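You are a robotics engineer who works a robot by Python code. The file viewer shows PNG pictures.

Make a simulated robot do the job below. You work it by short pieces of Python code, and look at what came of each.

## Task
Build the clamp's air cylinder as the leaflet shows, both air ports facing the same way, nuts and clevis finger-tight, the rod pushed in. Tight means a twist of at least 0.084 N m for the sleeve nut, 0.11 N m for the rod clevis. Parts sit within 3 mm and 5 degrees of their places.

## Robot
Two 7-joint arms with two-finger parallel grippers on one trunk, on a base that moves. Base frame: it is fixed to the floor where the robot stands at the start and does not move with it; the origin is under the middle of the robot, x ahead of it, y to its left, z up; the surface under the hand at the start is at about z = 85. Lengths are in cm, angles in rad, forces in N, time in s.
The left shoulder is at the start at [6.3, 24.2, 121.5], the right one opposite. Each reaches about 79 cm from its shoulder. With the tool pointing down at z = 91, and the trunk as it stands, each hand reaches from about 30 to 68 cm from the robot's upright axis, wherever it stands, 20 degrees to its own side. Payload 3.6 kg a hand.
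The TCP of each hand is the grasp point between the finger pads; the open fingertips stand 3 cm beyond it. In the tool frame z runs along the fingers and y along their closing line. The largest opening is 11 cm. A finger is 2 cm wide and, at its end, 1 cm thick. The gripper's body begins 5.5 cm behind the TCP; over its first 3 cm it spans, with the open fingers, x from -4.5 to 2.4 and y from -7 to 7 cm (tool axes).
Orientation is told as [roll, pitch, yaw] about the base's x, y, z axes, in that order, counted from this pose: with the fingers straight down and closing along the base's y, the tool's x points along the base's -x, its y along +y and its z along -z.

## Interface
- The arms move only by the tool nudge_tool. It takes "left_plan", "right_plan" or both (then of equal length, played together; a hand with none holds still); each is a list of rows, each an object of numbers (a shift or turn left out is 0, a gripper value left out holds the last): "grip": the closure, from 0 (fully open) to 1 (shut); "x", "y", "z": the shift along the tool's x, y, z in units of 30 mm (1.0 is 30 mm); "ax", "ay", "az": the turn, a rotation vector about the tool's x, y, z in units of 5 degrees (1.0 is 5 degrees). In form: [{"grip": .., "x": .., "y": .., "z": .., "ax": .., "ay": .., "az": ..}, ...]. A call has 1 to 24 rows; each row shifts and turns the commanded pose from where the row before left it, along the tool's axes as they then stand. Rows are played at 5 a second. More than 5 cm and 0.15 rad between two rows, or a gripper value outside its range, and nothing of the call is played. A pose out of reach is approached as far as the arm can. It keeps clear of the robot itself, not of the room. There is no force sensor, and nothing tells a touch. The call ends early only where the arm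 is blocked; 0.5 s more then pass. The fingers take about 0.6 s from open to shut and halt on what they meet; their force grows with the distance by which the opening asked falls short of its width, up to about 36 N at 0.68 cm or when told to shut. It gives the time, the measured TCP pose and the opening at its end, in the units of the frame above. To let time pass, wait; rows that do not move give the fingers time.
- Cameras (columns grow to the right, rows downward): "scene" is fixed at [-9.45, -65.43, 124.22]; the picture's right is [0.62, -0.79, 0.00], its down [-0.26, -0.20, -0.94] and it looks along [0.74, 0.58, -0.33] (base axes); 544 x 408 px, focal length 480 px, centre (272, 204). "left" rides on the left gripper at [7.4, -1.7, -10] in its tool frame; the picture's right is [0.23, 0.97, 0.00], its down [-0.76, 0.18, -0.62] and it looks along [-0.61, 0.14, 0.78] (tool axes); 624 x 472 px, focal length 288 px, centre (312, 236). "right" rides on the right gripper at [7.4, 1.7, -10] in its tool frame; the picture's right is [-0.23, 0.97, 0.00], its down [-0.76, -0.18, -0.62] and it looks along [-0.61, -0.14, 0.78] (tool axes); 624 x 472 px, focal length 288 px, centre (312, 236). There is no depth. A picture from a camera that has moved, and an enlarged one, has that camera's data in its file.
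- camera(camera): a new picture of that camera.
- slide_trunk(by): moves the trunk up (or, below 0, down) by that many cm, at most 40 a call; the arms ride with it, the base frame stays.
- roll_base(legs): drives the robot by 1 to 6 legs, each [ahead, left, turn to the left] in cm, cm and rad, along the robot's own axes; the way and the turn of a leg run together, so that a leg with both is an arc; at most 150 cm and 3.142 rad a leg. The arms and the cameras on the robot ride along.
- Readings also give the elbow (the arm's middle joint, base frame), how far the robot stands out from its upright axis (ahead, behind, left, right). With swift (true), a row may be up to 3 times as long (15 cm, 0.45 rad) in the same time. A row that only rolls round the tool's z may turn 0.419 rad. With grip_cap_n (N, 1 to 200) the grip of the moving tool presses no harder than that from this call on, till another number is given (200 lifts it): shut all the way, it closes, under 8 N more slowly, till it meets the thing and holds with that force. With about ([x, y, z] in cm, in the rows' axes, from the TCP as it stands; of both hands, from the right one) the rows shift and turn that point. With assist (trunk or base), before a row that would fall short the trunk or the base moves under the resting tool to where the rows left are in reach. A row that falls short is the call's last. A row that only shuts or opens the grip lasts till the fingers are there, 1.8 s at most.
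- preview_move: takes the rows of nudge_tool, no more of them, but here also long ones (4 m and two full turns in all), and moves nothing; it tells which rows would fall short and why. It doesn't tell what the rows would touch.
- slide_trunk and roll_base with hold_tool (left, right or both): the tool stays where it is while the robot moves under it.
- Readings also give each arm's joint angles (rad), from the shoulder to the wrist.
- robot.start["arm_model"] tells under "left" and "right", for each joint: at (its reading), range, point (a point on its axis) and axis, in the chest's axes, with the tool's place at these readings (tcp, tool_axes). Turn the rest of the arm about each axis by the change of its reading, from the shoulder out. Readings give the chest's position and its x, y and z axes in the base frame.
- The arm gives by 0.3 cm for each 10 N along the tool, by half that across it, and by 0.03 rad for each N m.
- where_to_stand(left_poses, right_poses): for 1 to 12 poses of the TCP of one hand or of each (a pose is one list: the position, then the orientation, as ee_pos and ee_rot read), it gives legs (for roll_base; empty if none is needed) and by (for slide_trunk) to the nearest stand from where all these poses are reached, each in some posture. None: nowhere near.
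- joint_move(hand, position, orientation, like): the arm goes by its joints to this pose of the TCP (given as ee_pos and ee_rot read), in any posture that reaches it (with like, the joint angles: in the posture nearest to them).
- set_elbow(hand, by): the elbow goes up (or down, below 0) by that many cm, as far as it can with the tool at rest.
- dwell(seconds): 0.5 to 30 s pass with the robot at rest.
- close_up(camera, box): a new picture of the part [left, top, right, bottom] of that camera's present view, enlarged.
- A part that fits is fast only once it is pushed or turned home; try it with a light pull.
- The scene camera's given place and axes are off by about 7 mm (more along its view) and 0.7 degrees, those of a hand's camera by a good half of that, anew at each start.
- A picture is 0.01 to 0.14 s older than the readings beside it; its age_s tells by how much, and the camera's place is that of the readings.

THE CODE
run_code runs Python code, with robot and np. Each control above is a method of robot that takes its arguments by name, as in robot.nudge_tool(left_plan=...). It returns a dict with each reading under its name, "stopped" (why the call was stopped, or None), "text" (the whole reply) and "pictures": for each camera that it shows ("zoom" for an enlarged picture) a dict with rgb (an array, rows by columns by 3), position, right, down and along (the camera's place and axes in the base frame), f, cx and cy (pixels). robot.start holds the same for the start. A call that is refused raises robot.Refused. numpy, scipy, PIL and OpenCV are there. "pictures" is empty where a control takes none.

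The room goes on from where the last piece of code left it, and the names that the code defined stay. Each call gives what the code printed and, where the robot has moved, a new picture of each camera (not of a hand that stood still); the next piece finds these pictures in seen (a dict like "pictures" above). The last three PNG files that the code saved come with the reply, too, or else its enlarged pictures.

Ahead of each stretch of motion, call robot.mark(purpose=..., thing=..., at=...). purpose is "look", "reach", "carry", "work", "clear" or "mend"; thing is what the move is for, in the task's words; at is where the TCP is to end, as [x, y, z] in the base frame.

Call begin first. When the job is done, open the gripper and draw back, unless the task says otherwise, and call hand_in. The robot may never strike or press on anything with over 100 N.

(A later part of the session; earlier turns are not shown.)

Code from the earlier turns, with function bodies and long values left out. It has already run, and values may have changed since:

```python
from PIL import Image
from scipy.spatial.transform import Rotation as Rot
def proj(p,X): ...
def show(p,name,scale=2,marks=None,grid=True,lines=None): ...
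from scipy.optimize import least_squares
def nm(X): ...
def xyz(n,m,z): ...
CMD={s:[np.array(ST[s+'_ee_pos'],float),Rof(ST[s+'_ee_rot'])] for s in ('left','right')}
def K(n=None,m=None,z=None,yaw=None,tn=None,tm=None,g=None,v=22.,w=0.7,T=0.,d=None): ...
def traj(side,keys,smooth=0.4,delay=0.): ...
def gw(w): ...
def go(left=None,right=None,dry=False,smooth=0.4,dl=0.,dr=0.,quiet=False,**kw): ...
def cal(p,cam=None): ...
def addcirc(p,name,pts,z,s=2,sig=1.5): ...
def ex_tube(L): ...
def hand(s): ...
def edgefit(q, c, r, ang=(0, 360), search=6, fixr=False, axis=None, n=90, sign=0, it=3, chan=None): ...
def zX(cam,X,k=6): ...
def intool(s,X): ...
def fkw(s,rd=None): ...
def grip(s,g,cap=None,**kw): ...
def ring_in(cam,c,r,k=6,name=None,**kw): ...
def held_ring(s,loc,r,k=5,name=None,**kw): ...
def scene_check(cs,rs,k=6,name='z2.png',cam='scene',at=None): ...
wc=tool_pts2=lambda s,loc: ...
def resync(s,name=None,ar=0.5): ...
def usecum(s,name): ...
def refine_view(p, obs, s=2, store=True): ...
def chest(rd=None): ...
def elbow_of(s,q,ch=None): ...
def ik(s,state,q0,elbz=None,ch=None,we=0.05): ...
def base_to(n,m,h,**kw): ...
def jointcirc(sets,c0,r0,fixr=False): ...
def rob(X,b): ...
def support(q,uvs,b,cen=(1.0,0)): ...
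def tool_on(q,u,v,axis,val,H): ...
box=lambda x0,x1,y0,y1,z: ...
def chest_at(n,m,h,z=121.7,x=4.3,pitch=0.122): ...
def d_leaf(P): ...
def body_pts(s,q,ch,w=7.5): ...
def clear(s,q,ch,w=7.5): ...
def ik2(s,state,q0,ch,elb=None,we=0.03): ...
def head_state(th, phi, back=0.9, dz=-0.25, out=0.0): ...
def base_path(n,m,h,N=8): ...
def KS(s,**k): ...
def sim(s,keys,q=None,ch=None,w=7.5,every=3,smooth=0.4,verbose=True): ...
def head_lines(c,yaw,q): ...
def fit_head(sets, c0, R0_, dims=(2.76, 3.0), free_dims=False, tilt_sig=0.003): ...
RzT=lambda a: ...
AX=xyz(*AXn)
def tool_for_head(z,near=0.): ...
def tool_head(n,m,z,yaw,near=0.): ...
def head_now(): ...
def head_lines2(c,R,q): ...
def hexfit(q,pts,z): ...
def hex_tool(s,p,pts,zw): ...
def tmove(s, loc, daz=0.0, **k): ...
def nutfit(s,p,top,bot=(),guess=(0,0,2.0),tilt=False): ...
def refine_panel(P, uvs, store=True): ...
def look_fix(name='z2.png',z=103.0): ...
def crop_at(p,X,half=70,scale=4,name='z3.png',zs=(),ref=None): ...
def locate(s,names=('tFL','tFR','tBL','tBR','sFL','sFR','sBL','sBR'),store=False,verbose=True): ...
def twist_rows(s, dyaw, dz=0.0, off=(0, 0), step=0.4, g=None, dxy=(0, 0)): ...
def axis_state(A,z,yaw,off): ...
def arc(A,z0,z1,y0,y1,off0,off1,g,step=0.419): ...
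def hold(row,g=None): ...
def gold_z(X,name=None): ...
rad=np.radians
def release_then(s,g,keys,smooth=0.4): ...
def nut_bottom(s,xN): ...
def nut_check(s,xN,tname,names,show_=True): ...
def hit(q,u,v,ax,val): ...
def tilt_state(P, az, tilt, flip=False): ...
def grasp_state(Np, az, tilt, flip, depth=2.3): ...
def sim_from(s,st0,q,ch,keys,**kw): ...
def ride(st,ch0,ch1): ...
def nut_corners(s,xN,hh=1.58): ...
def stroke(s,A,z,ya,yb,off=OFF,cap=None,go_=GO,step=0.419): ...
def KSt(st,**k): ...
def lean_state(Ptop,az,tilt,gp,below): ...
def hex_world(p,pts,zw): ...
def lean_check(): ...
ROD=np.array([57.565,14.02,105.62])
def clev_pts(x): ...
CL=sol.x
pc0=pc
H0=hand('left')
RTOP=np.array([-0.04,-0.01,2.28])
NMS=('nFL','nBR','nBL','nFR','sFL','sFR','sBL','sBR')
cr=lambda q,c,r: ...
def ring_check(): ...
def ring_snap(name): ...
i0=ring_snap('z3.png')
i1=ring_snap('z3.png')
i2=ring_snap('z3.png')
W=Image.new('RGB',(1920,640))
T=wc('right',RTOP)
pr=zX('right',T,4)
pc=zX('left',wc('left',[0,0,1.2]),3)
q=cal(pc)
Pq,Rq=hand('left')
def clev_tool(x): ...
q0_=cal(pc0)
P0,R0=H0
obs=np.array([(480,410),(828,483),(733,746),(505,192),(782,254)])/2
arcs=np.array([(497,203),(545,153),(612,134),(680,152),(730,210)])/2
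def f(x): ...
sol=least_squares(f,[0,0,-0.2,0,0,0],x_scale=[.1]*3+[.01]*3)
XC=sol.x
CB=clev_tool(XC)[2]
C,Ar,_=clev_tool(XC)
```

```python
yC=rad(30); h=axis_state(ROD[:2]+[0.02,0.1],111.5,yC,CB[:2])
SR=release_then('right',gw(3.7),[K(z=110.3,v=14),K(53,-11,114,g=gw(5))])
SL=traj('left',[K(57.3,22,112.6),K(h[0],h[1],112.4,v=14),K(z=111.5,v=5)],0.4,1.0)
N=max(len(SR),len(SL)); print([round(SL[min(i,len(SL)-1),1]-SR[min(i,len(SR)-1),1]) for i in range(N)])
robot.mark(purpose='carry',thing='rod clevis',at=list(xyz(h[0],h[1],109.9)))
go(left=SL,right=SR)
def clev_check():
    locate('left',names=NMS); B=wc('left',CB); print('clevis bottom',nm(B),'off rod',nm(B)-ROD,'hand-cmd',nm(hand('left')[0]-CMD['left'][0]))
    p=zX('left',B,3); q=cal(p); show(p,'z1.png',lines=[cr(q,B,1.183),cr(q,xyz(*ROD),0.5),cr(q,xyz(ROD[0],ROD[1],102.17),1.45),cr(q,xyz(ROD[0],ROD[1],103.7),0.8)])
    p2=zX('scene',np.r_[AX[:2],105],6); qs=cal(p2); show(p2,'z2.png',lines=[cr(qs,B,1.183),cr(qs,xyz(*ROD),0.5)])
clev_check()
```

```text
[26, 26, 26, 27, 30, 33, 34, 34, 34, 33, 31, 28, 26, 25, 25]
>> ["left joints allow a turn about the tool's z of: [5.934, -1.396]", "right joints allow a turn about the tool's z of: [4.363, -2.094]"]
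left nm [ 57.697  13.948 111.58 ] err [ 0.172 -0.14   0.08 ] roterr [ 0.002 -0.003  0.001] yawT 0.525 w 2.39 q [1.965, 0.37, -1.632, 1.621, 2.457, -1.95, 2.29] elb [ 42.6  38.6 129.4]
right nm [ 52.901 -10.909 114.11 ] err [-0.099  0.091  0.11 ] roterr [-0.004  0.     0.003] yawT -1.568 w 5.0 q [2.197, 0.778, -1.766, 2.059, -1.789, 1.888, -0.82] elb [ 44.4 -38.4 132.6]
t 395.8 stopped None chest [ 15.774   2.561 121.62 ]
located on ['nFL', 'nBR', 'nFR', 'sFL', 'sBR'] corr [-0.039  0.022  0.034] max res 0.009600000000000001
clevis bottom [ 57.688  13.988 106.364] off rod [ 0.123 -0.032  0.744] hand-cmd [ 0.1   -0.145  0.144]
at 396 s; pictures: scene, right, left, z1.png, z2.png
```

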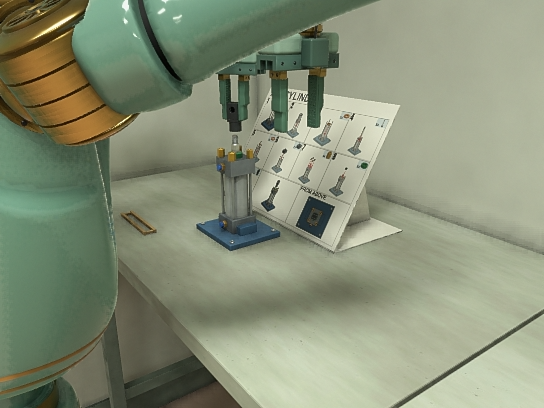

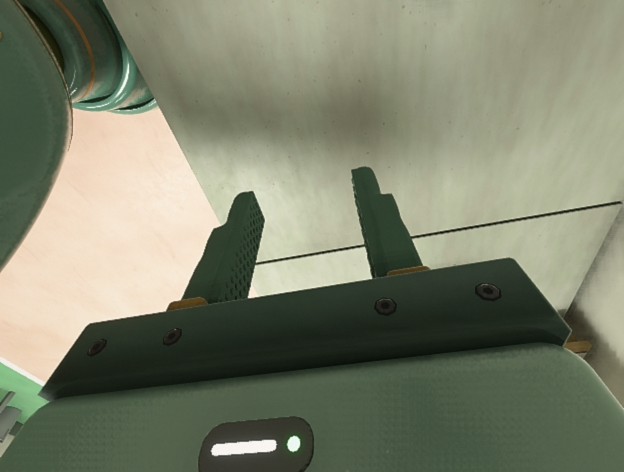

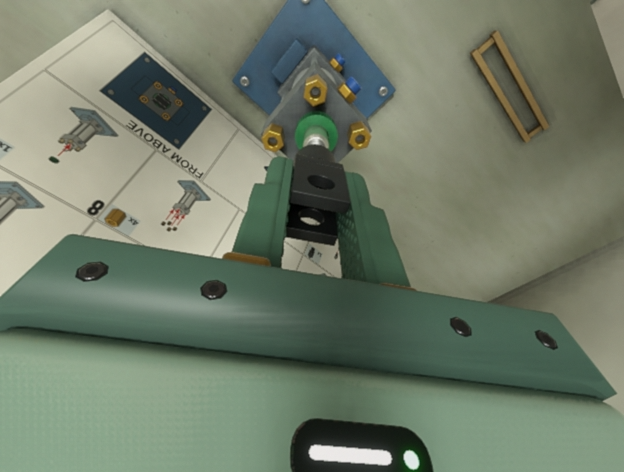

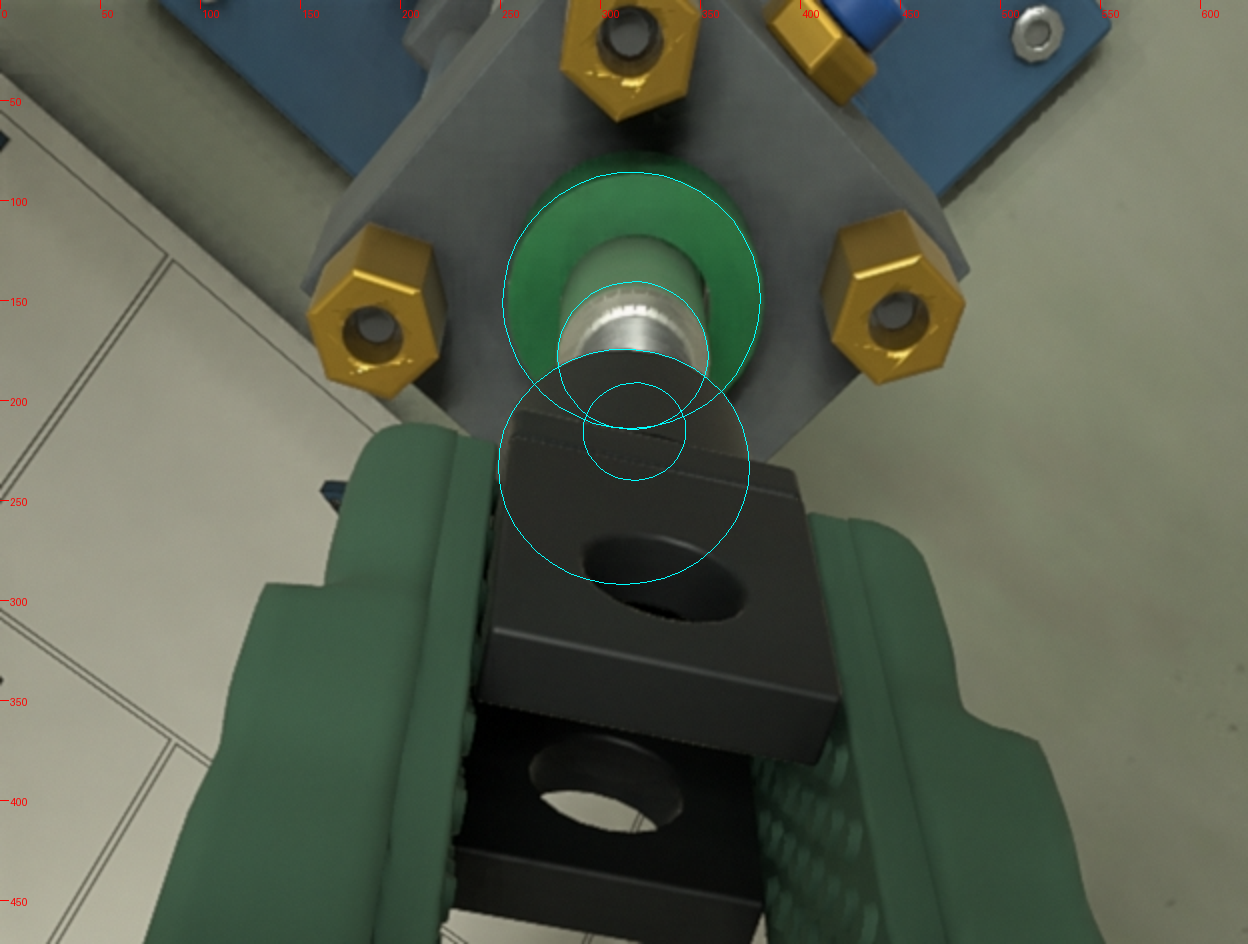

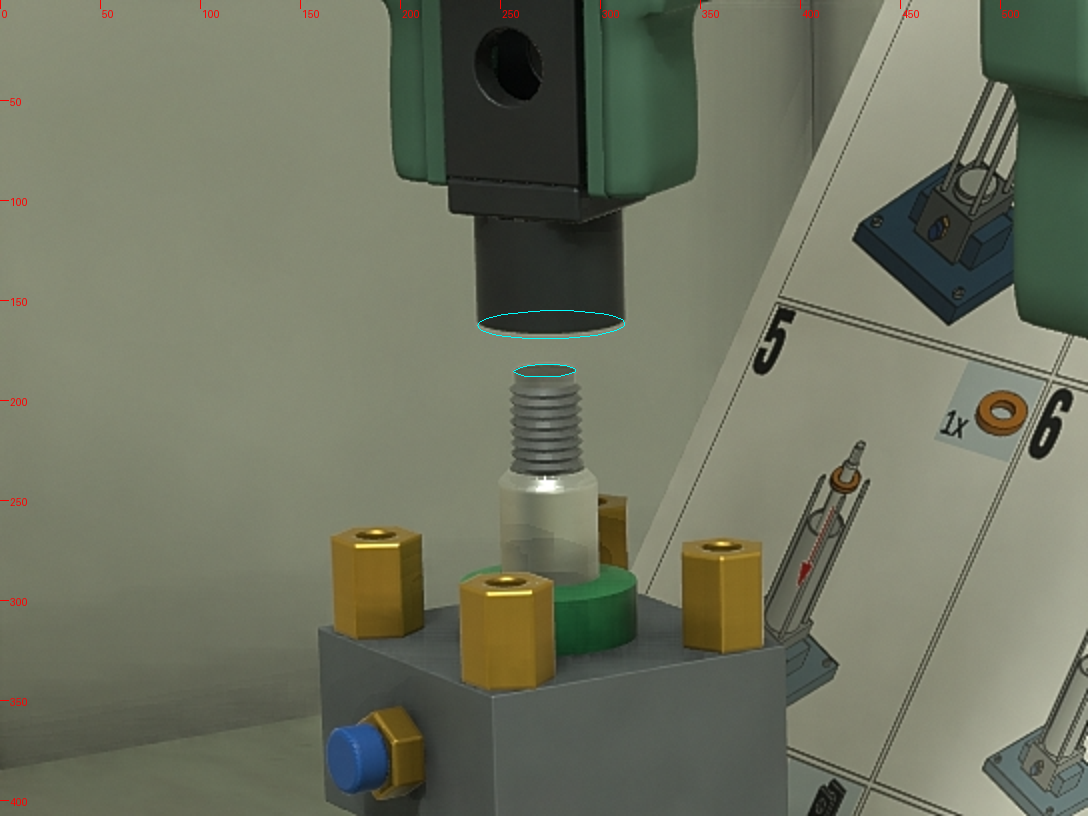

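```python
CB=np.array([-0.034,-0.01,5.21]); ROD=np.array([57.557,14.035,105.62])
go(left=[K(d=[-0.08,0.05,-0.55],T=0.4)],smooth=0.2); clev_check()
```

```text
>> ["left joints allow a turn about the tool's z of: [5.934, -1.396]"]
left nm [ 57.365  14.225 111.03 ] err [-0.081  0.087  0.08 ] roterr [ 0.002 -0.003  0.001] yawT 0.525 w 2.39 q [1.955, 0.382, -1.635, 1.641, 2.442, -1.937, 2.29] elb [ 42.6  39.2 128.8]
t 396.9 stopped None chest [ 15.765   2.558 121.62 ]
located on ['nFL', 'nBR', 'nFR', 'sFL', 'sBR'] corr [ 0.012 -0.027  0.05 ] max res 0.0084
clevis bottom [ 57.455  14.189 105.862] off rod [-0.102  0.154  0.242] hand-cmd [-0.028  0.033  0.121]
at 397 s; pictures: scene, left, z1.png, z2.png
```

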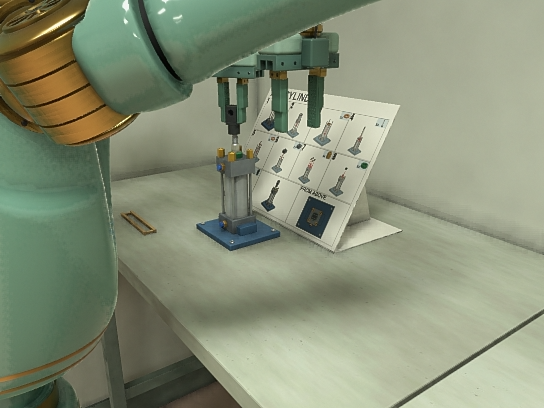

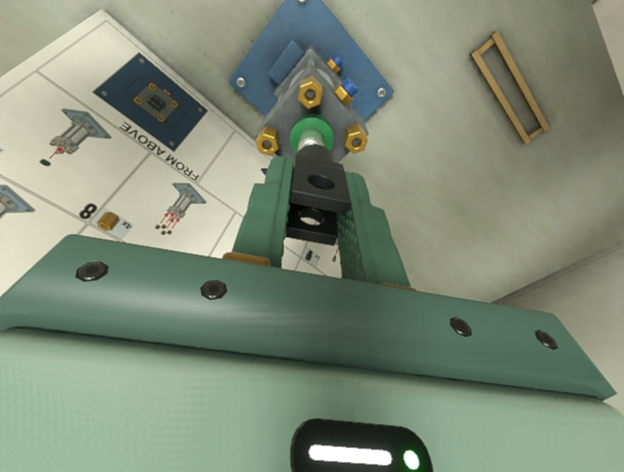

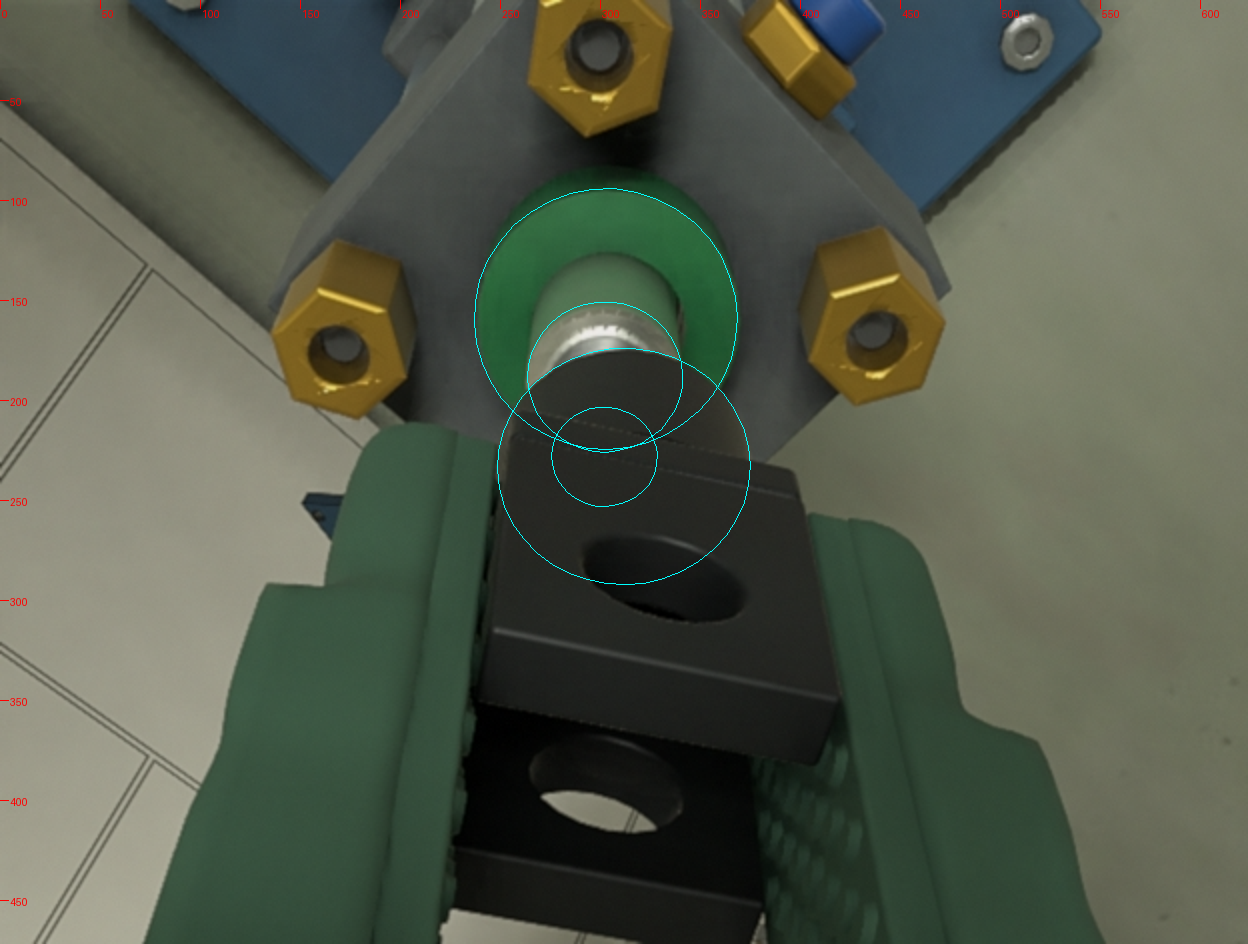

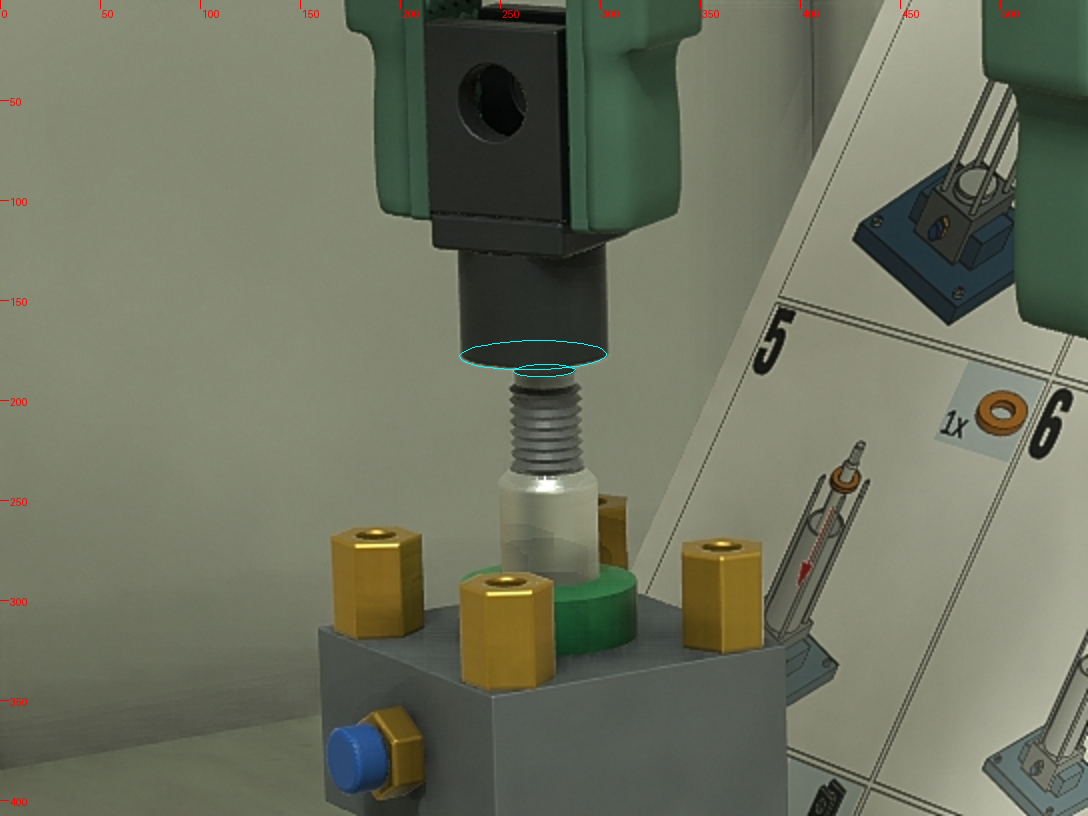

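```python
go(left=[K(d=[0.09,-0.13,-0.12],T=0.3)],smooth=0.2); clev_check()
```

```text
>> ["left joints allow a turn about the tool's z of: [5.934, -1.396]"]
left nm [ 57.683  14.173 110.89 ] err [0.147 0.165 0.06 ] roterr [ 0.002 -0.003  0.001] yawT 0.525 w 2.39 q [1.953, 0.377, -1.635, 1.634, 2.44, -1.937, 2.286] elb [ 42.6  38.6 128.8]
t 397.9 stopped None chest [ 15.774   2.561 121.62 ]
located on ['nFL', 'nBR', 'nFR', 'sFL', 'sBR'] corr [-0.117 -0.035  0.073] max res 0.0072
clevis bottom [ 57.583  14.151 105.755] off rod [0.026 0.116 0.135] hand-cmd [0.012 0.122 0.135]
at 398 s; pictures: scene, z1.png, z2.png
```

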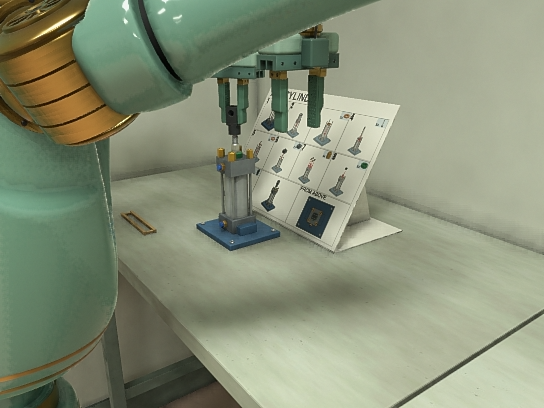

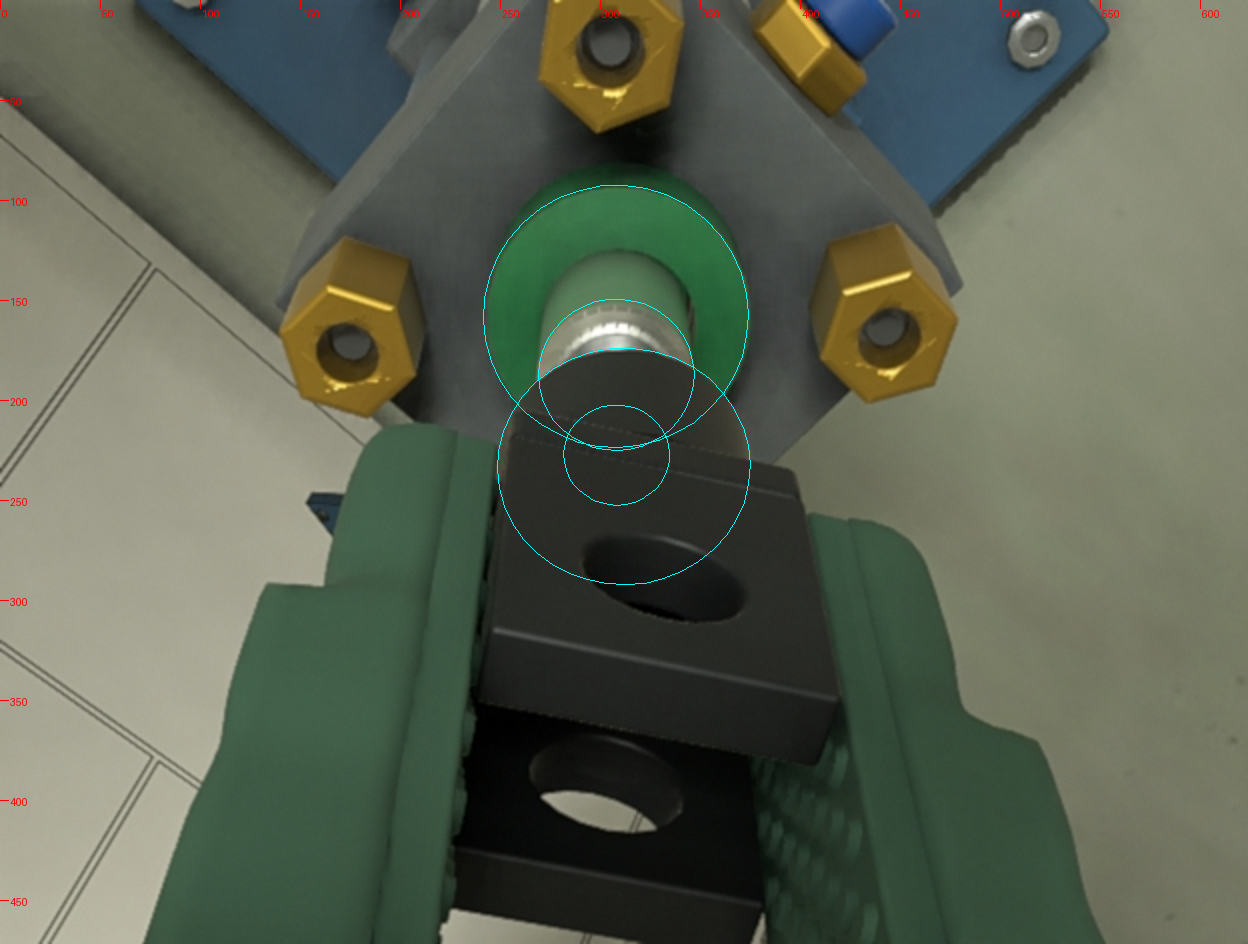

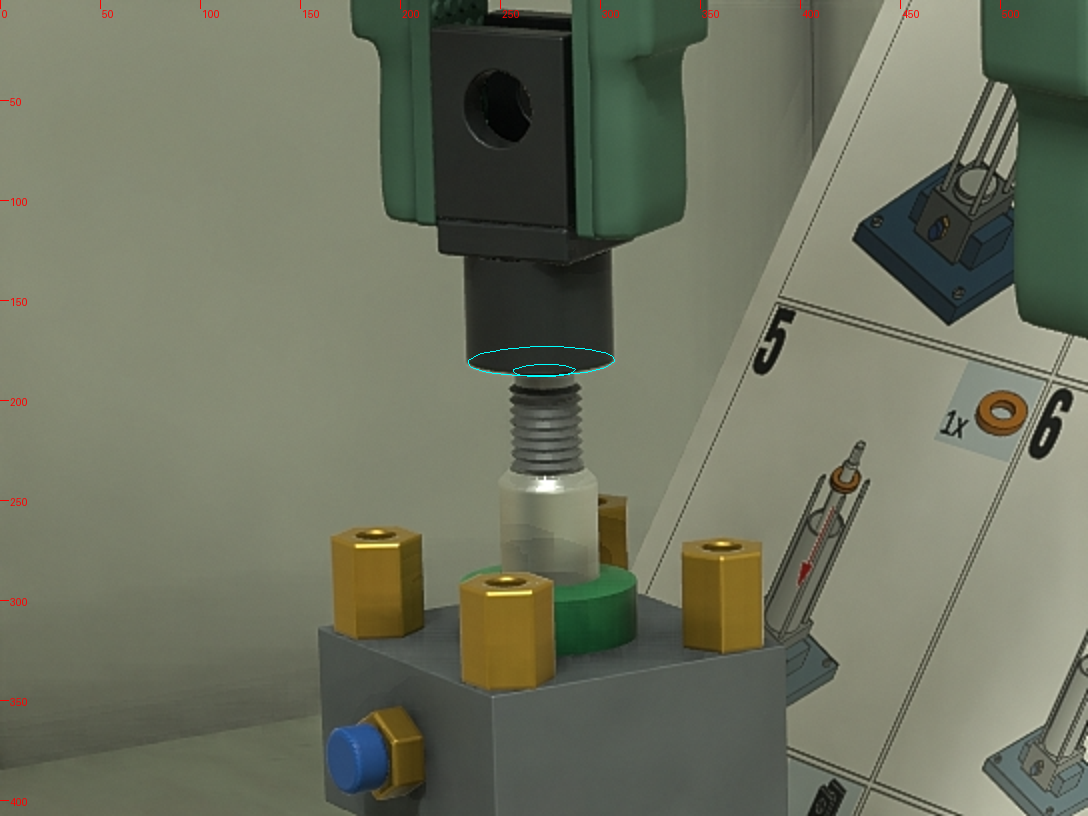

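```python
go(left=[K(d=[-0.01,-0.07,-0.05],T=0.2),K(d=[0,0.02,-0.55],v=1.5)],smooth=0.2); clev_check()
```

```text
>> ["left joints allow a turn about the tool's z of: [5.934, -1.396]"]
left nm [ 57.493  13.971 110.36 ] err [-0.033  0.013  0.13 ] roterr [ 0.004 -0.004  0.001] yawT 0.525 w 2.39 q [1.941, 0.374, -1.639, 1.637, 2.423, -1.927, 2.288] elb [ 43.1  39.  128.1]
t 398.9 stopped None chest [ 15.781   2.573 121.62 ]
located on ['nFL', 'nBR', 'nFR', 'sFL', 'sBR'] corr [-0.05  -0.022 -0.005] max res 0.0108
clevis bottom [ 57.549  13.954 105.142] off rod [-0.008 -0.081 -0.478] hand-cmd [-0.013 -0.036  0.122]
at 399 s; pictures: scene, left, z1.png, z2.png
```

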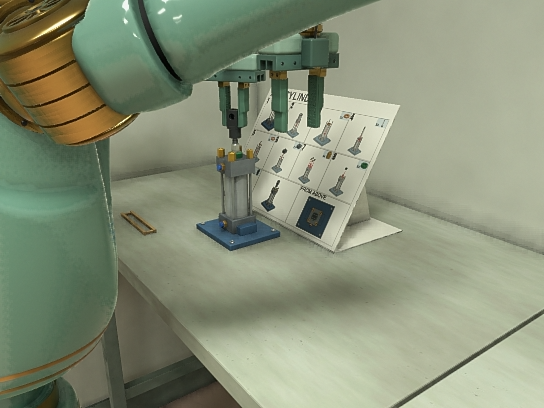

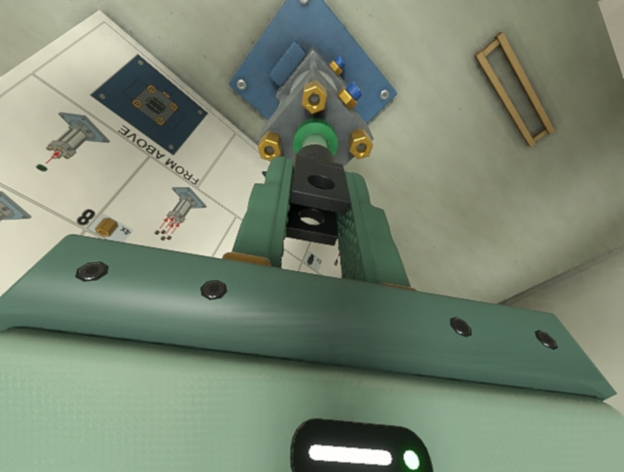

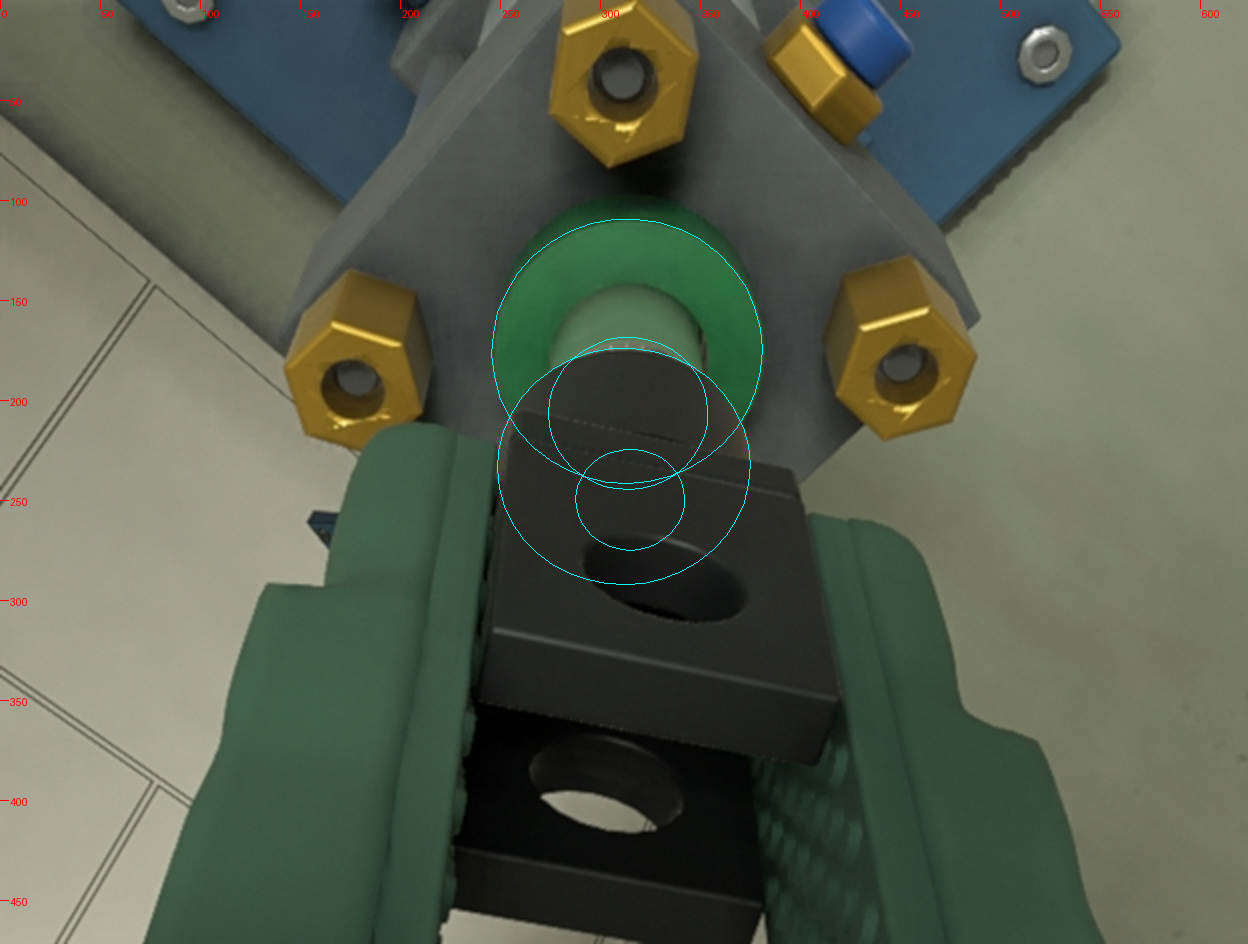

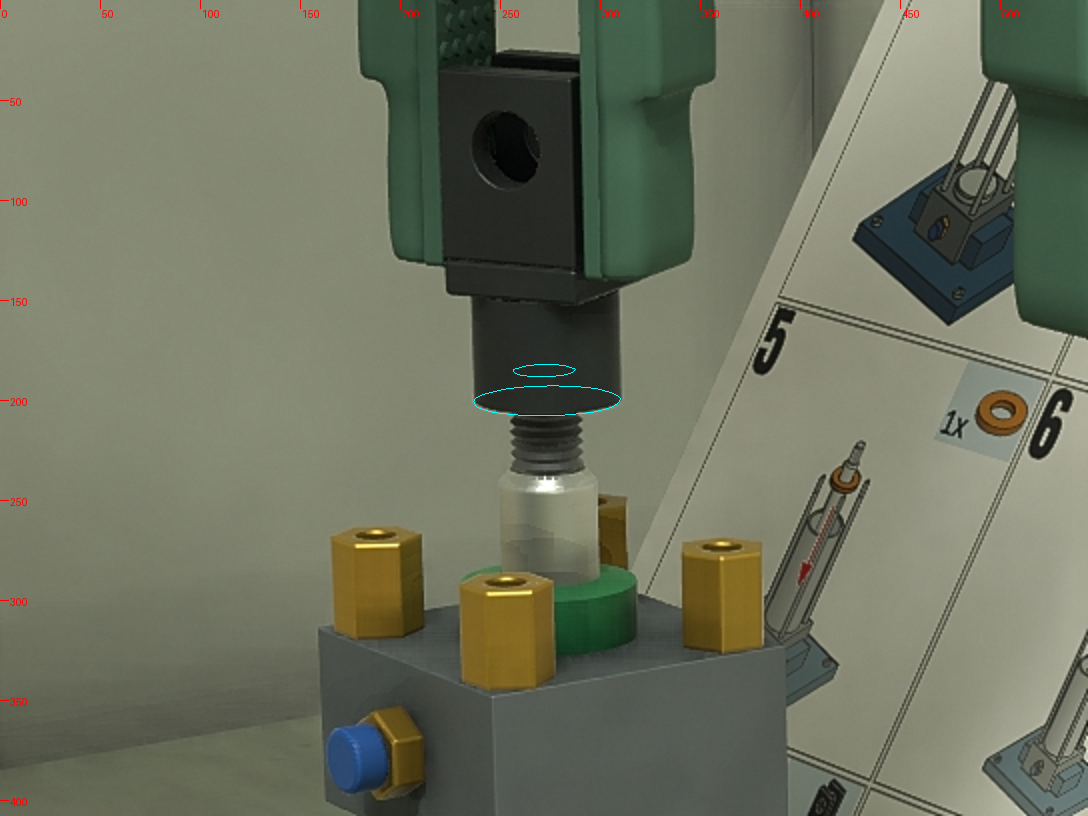

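```python
go(left=[K(d=[0.0,0.05,-0.6],v=1.5)],smooth=0.2); clev_check()
```

```text
>> ["left joints allow a turn about the tool's z of: [5.934, -1.396]"]
left nm [ 57.589  13.926 109.67 ] err [ 0.064 -0.082  0.04 ] roterr [ 0.003 -0.     0.001] yawT 0.525 w 2.39 q [1.929, 0.377, -1.642, 1.641, 2.407, -1.918, 2.283] elb [ 42.7  38.9 128. ]
t 400.0 stopped None chest [ 15.762   2.567 121.62 ]
located on ['nFL', 'nBR', 'nFR', 'sFL', 'sBR'] corr [-0.05   0.029  0.057] max res 0.0084
clevis bottom [ 57.585  14.027 104.526] off rod [ 0.028 -0.008 -1.094] hand-cmd [ 0.033 -0.005  0.106]
at 400 s; pictures: scene, left, z1.png, z2.png
```

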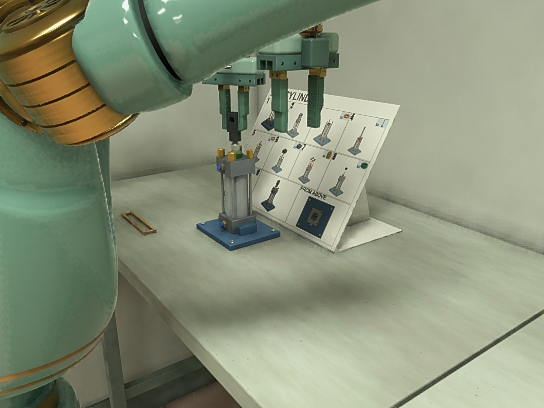

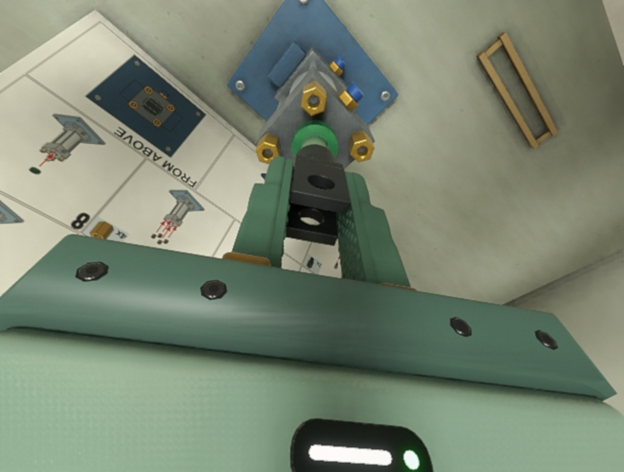

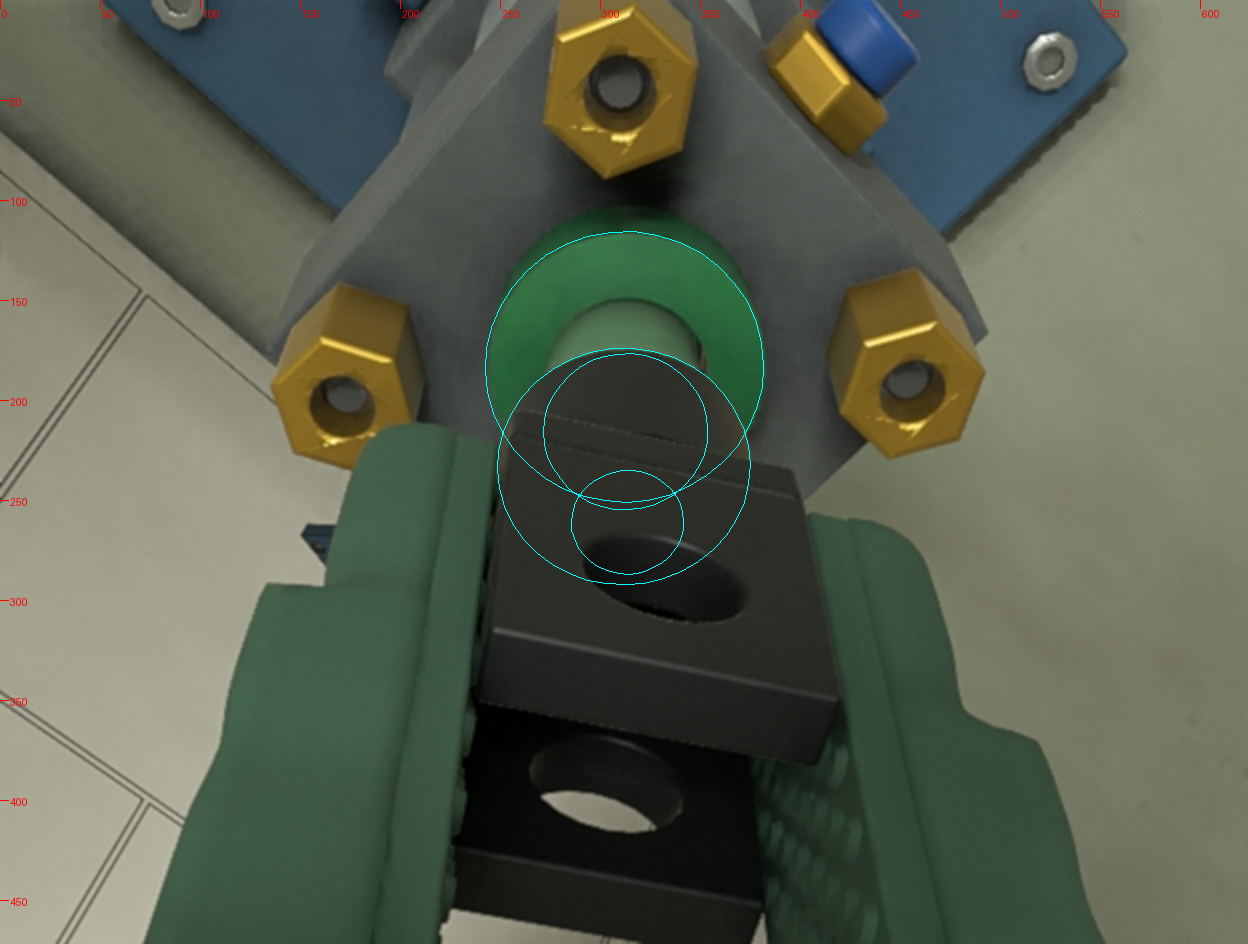

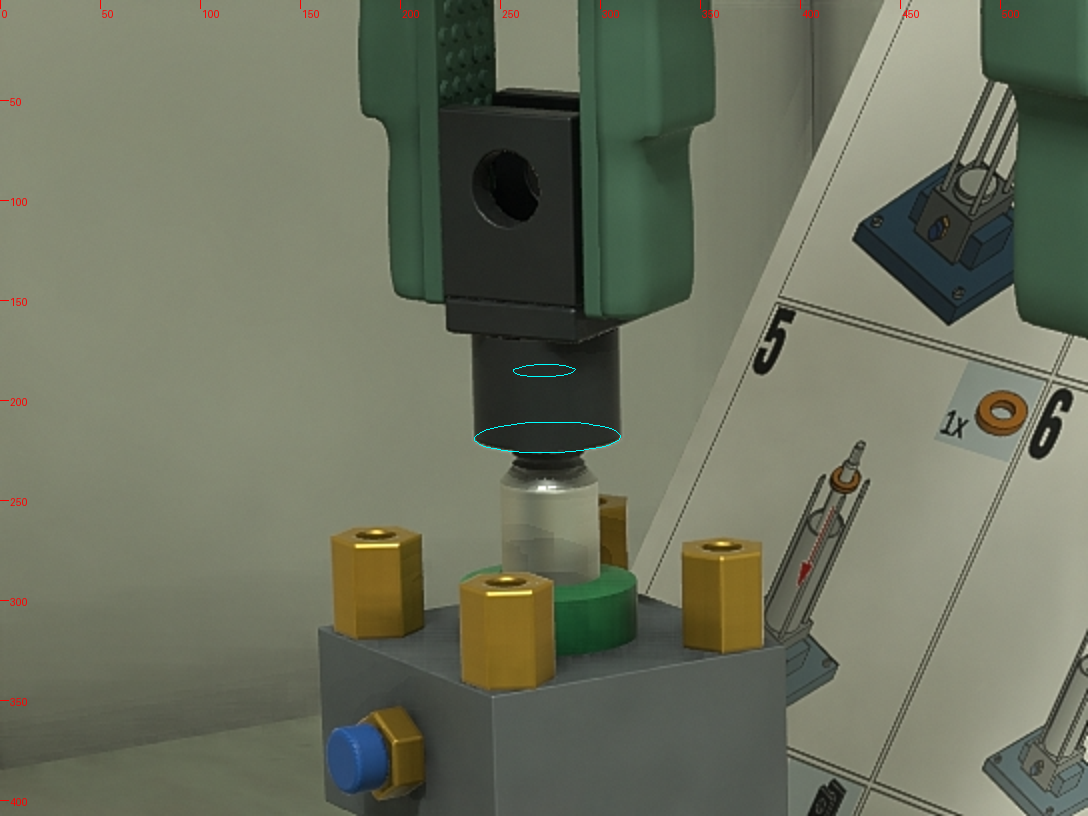

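```python
go(left=[K(d=[-0.02,0.0,-0.25],v=1.0)],smooth=0.2); clev_check()
```

```text
>> ["left joints allow a turn about the tool's z of: [5.934, -1.396]"]
left nm [ 57.54   14.058 109.62 ] err [0.034 0.05  0.24 ] roterr [ 0.001 -0.005  0.001] yawT 0.525 w 2.39 q [1.927, 0.38, -1.641, 1.646, 2.402, -1.913, 2.283] elb [ 42.9  39.2 128.3]
t 400.7 stopped None chest [ 15.695   2.548 121.56 ]
located on ['nFL', 'nBR', 'nFR', 'sFL', 'sBR'] corr [-0.062  0.019  0.006] max res 0.0048000000000000004
clevis bottom [ 57.525  14.043 104.522] off rod [-0.032  0.008 -1.098] hand-cmd [-0.029  0.018  0.351]
at 401 s; pictures: scene, z1.png, z2.png
```

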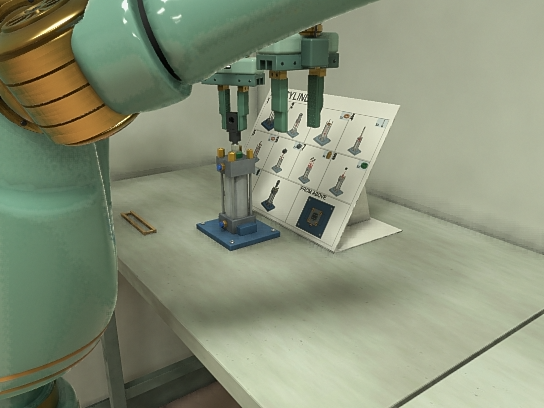

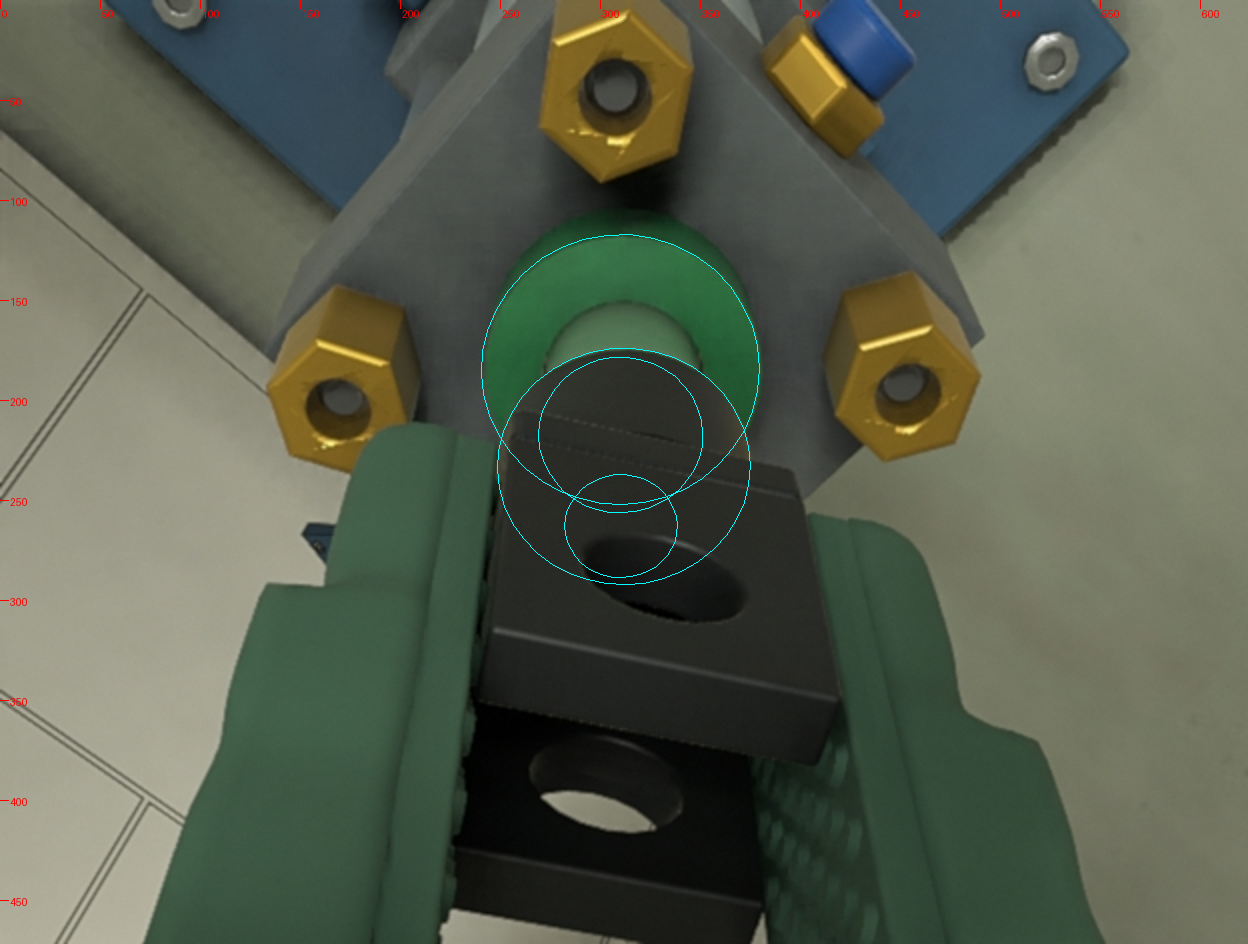

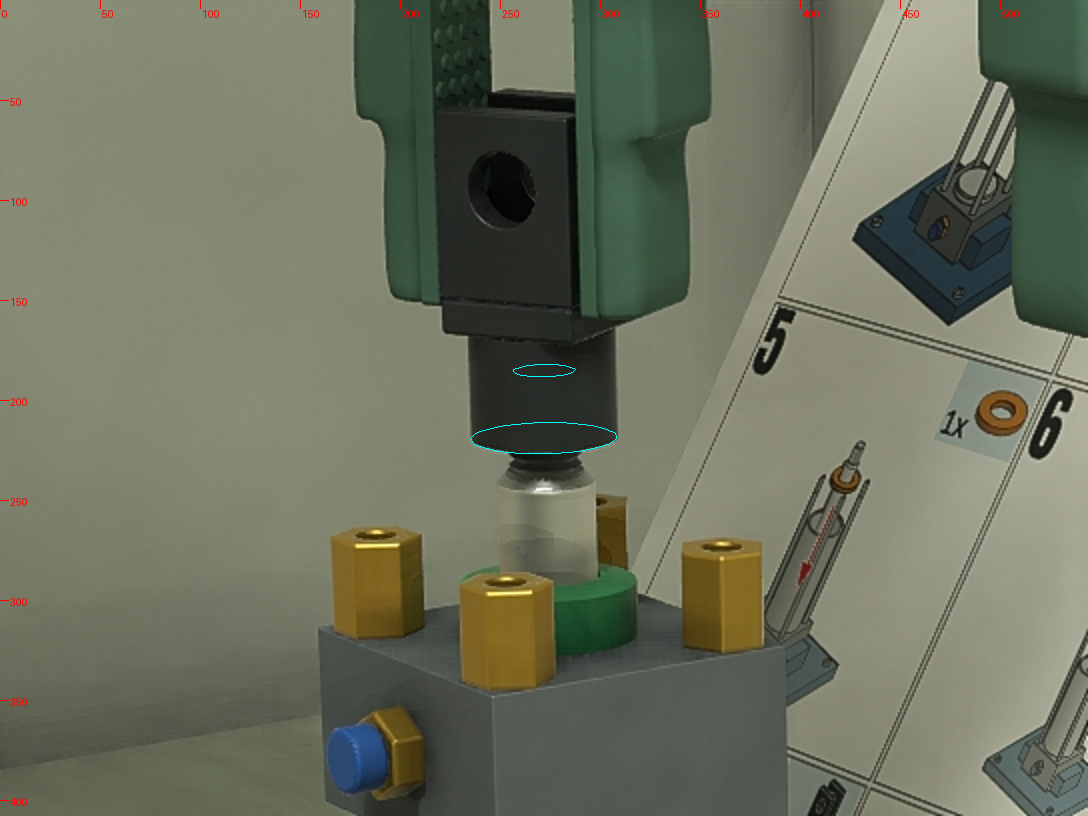

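```python
AC=[57.56,14.03]; oC=(-0.034,-0.03); yD=yC-rad(270)
robot.mark(purpose='work',thing='rod clevis',at=list(xyz(AC[0],AC[1],109.2)))
def clev_z(name='z3.png'):
    p=zX('scene',np.r_[AX[:2],105],6); q=cal(p); im=p['rgb'].astype(float).mean(-1); u,v=proj(q,xyz(ROD[0],ROD[1],105.0)); _,v2=proj(q,xyz(ROD[0],ROD[1],104.0)); pxcm=v2-v
    out=[]
    for du in (-31,-30,-29,29,30,31):
        col=im[int(v)-10:int(v)+62,int(round(u+du))]; g=col[2:]-col[:-2]; j=int(np.argmax(g)); w=np.clip(g[max(j-1,0):j+2],0,None); out.append(int(v)-10+1.5+(np.arange(max(j-1,0),max(j-1,0)+len(w))@w)/w.sum())
    crop_at(p,xyz(ROD[0],ROD[1],104.0),half=70,scale=4,name=name,zs=np.arange(102,106.1,0.5))
    return round(105.0-(np.mean(out)-v)/pxcm+0.15,3)
print('bottom z',clev_z()); i0=Image.open('z3.png').copy()
S=arc(AC,109.45,109.33,yC,yD,oC,oC,1.0,step=0.40)
sim('left',np.array(S),w=2.4,every=4)
go(left=np.array(S)); print('bottom z',clev_z()); i1=Image.open('z3.png').copy()
W=Image.new('RGB',(1120,560)); W.paste(i0,(0,0)); W.paste(i1,(560,0)); W.save('z3.png')
clev_check()
```

```text
bottom z 104.532
[ 57.5  14.1 109.4] 0.0 [ 1.85  0.38 -1.56  1.64  2.39 -2.    1.94] [ 43.2  39.1 126.2] {'leaf': (17.5, 'fing'), 'back': (37.6, 'wrist'), 'side': (24.7, 'upper')}
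[ 57.6  14.1 109.4] 0.0 [ 1.6   0.34 -1.22  1.64  2.43 -2.43  0.65] [ 44.   38.  119.4] {'leaf': (16.6, 'fing'), 'back': (36.8, 'body'), 'side': (25.8, 'upper')}
[ 57.6  14.  109.4] 0.0 [ 1.45  0.27 -1.02  1.64  2.64 -2.86 -0.58] [ 44.1  36.1 115.4] {'leaf': (17.4, 'cam'), 'back': (33.0, 'cam'), 'side': (27.7, 'upper')}
[ 57.6  14.  109.3] 0.0 [ 1.45  0.27 -1.02  1.64  2.64 -2.86 -1.76] [ 44.1  36.1 115.4] {'leaf': (16.5, 'fing'), 'back': (34.9, 'cam'), 'side': (27.7, 'upper')}
worst {'leaf': (16.5, 'fing'), 'back': (32.5, 'cam'), 'side': (24.7, 'upper'), 'table': (25.6, 'upper'), 'ftab': (21.3, 'fing')}
>> ["left joints allow a turn about the tool's z of: [1.222, -6.109]"]
left nm [ 57.515  13.894 109.67 ] err [-0.036 -0.092  0.34 ] roterr [-0.003 -0.005 -0.008] yawT 2.086 w 2.39 q [1.592, 0.34, -1.216, 1.651, 2.423, -2.426, -2.105] elb [ 44.   38.  119.7]
t 403.6 stopped None chest [ 15.687   2.608 121.69 ]
bottom z 104.44
located on ['nBR', 'nBL', 'nFR', 'sFR', 'sBL'] corr [-0.047  0.048 -0.02 ] max res 0.0168
clevis bottom [ 57.5    14.056 104.447] off rod [-0.057  0.021 -1.173] hand-cmd [-0.082  0.05   0.327]
at 404 s; pictures: scene, left, z3.png, z1.png, z2.png
```

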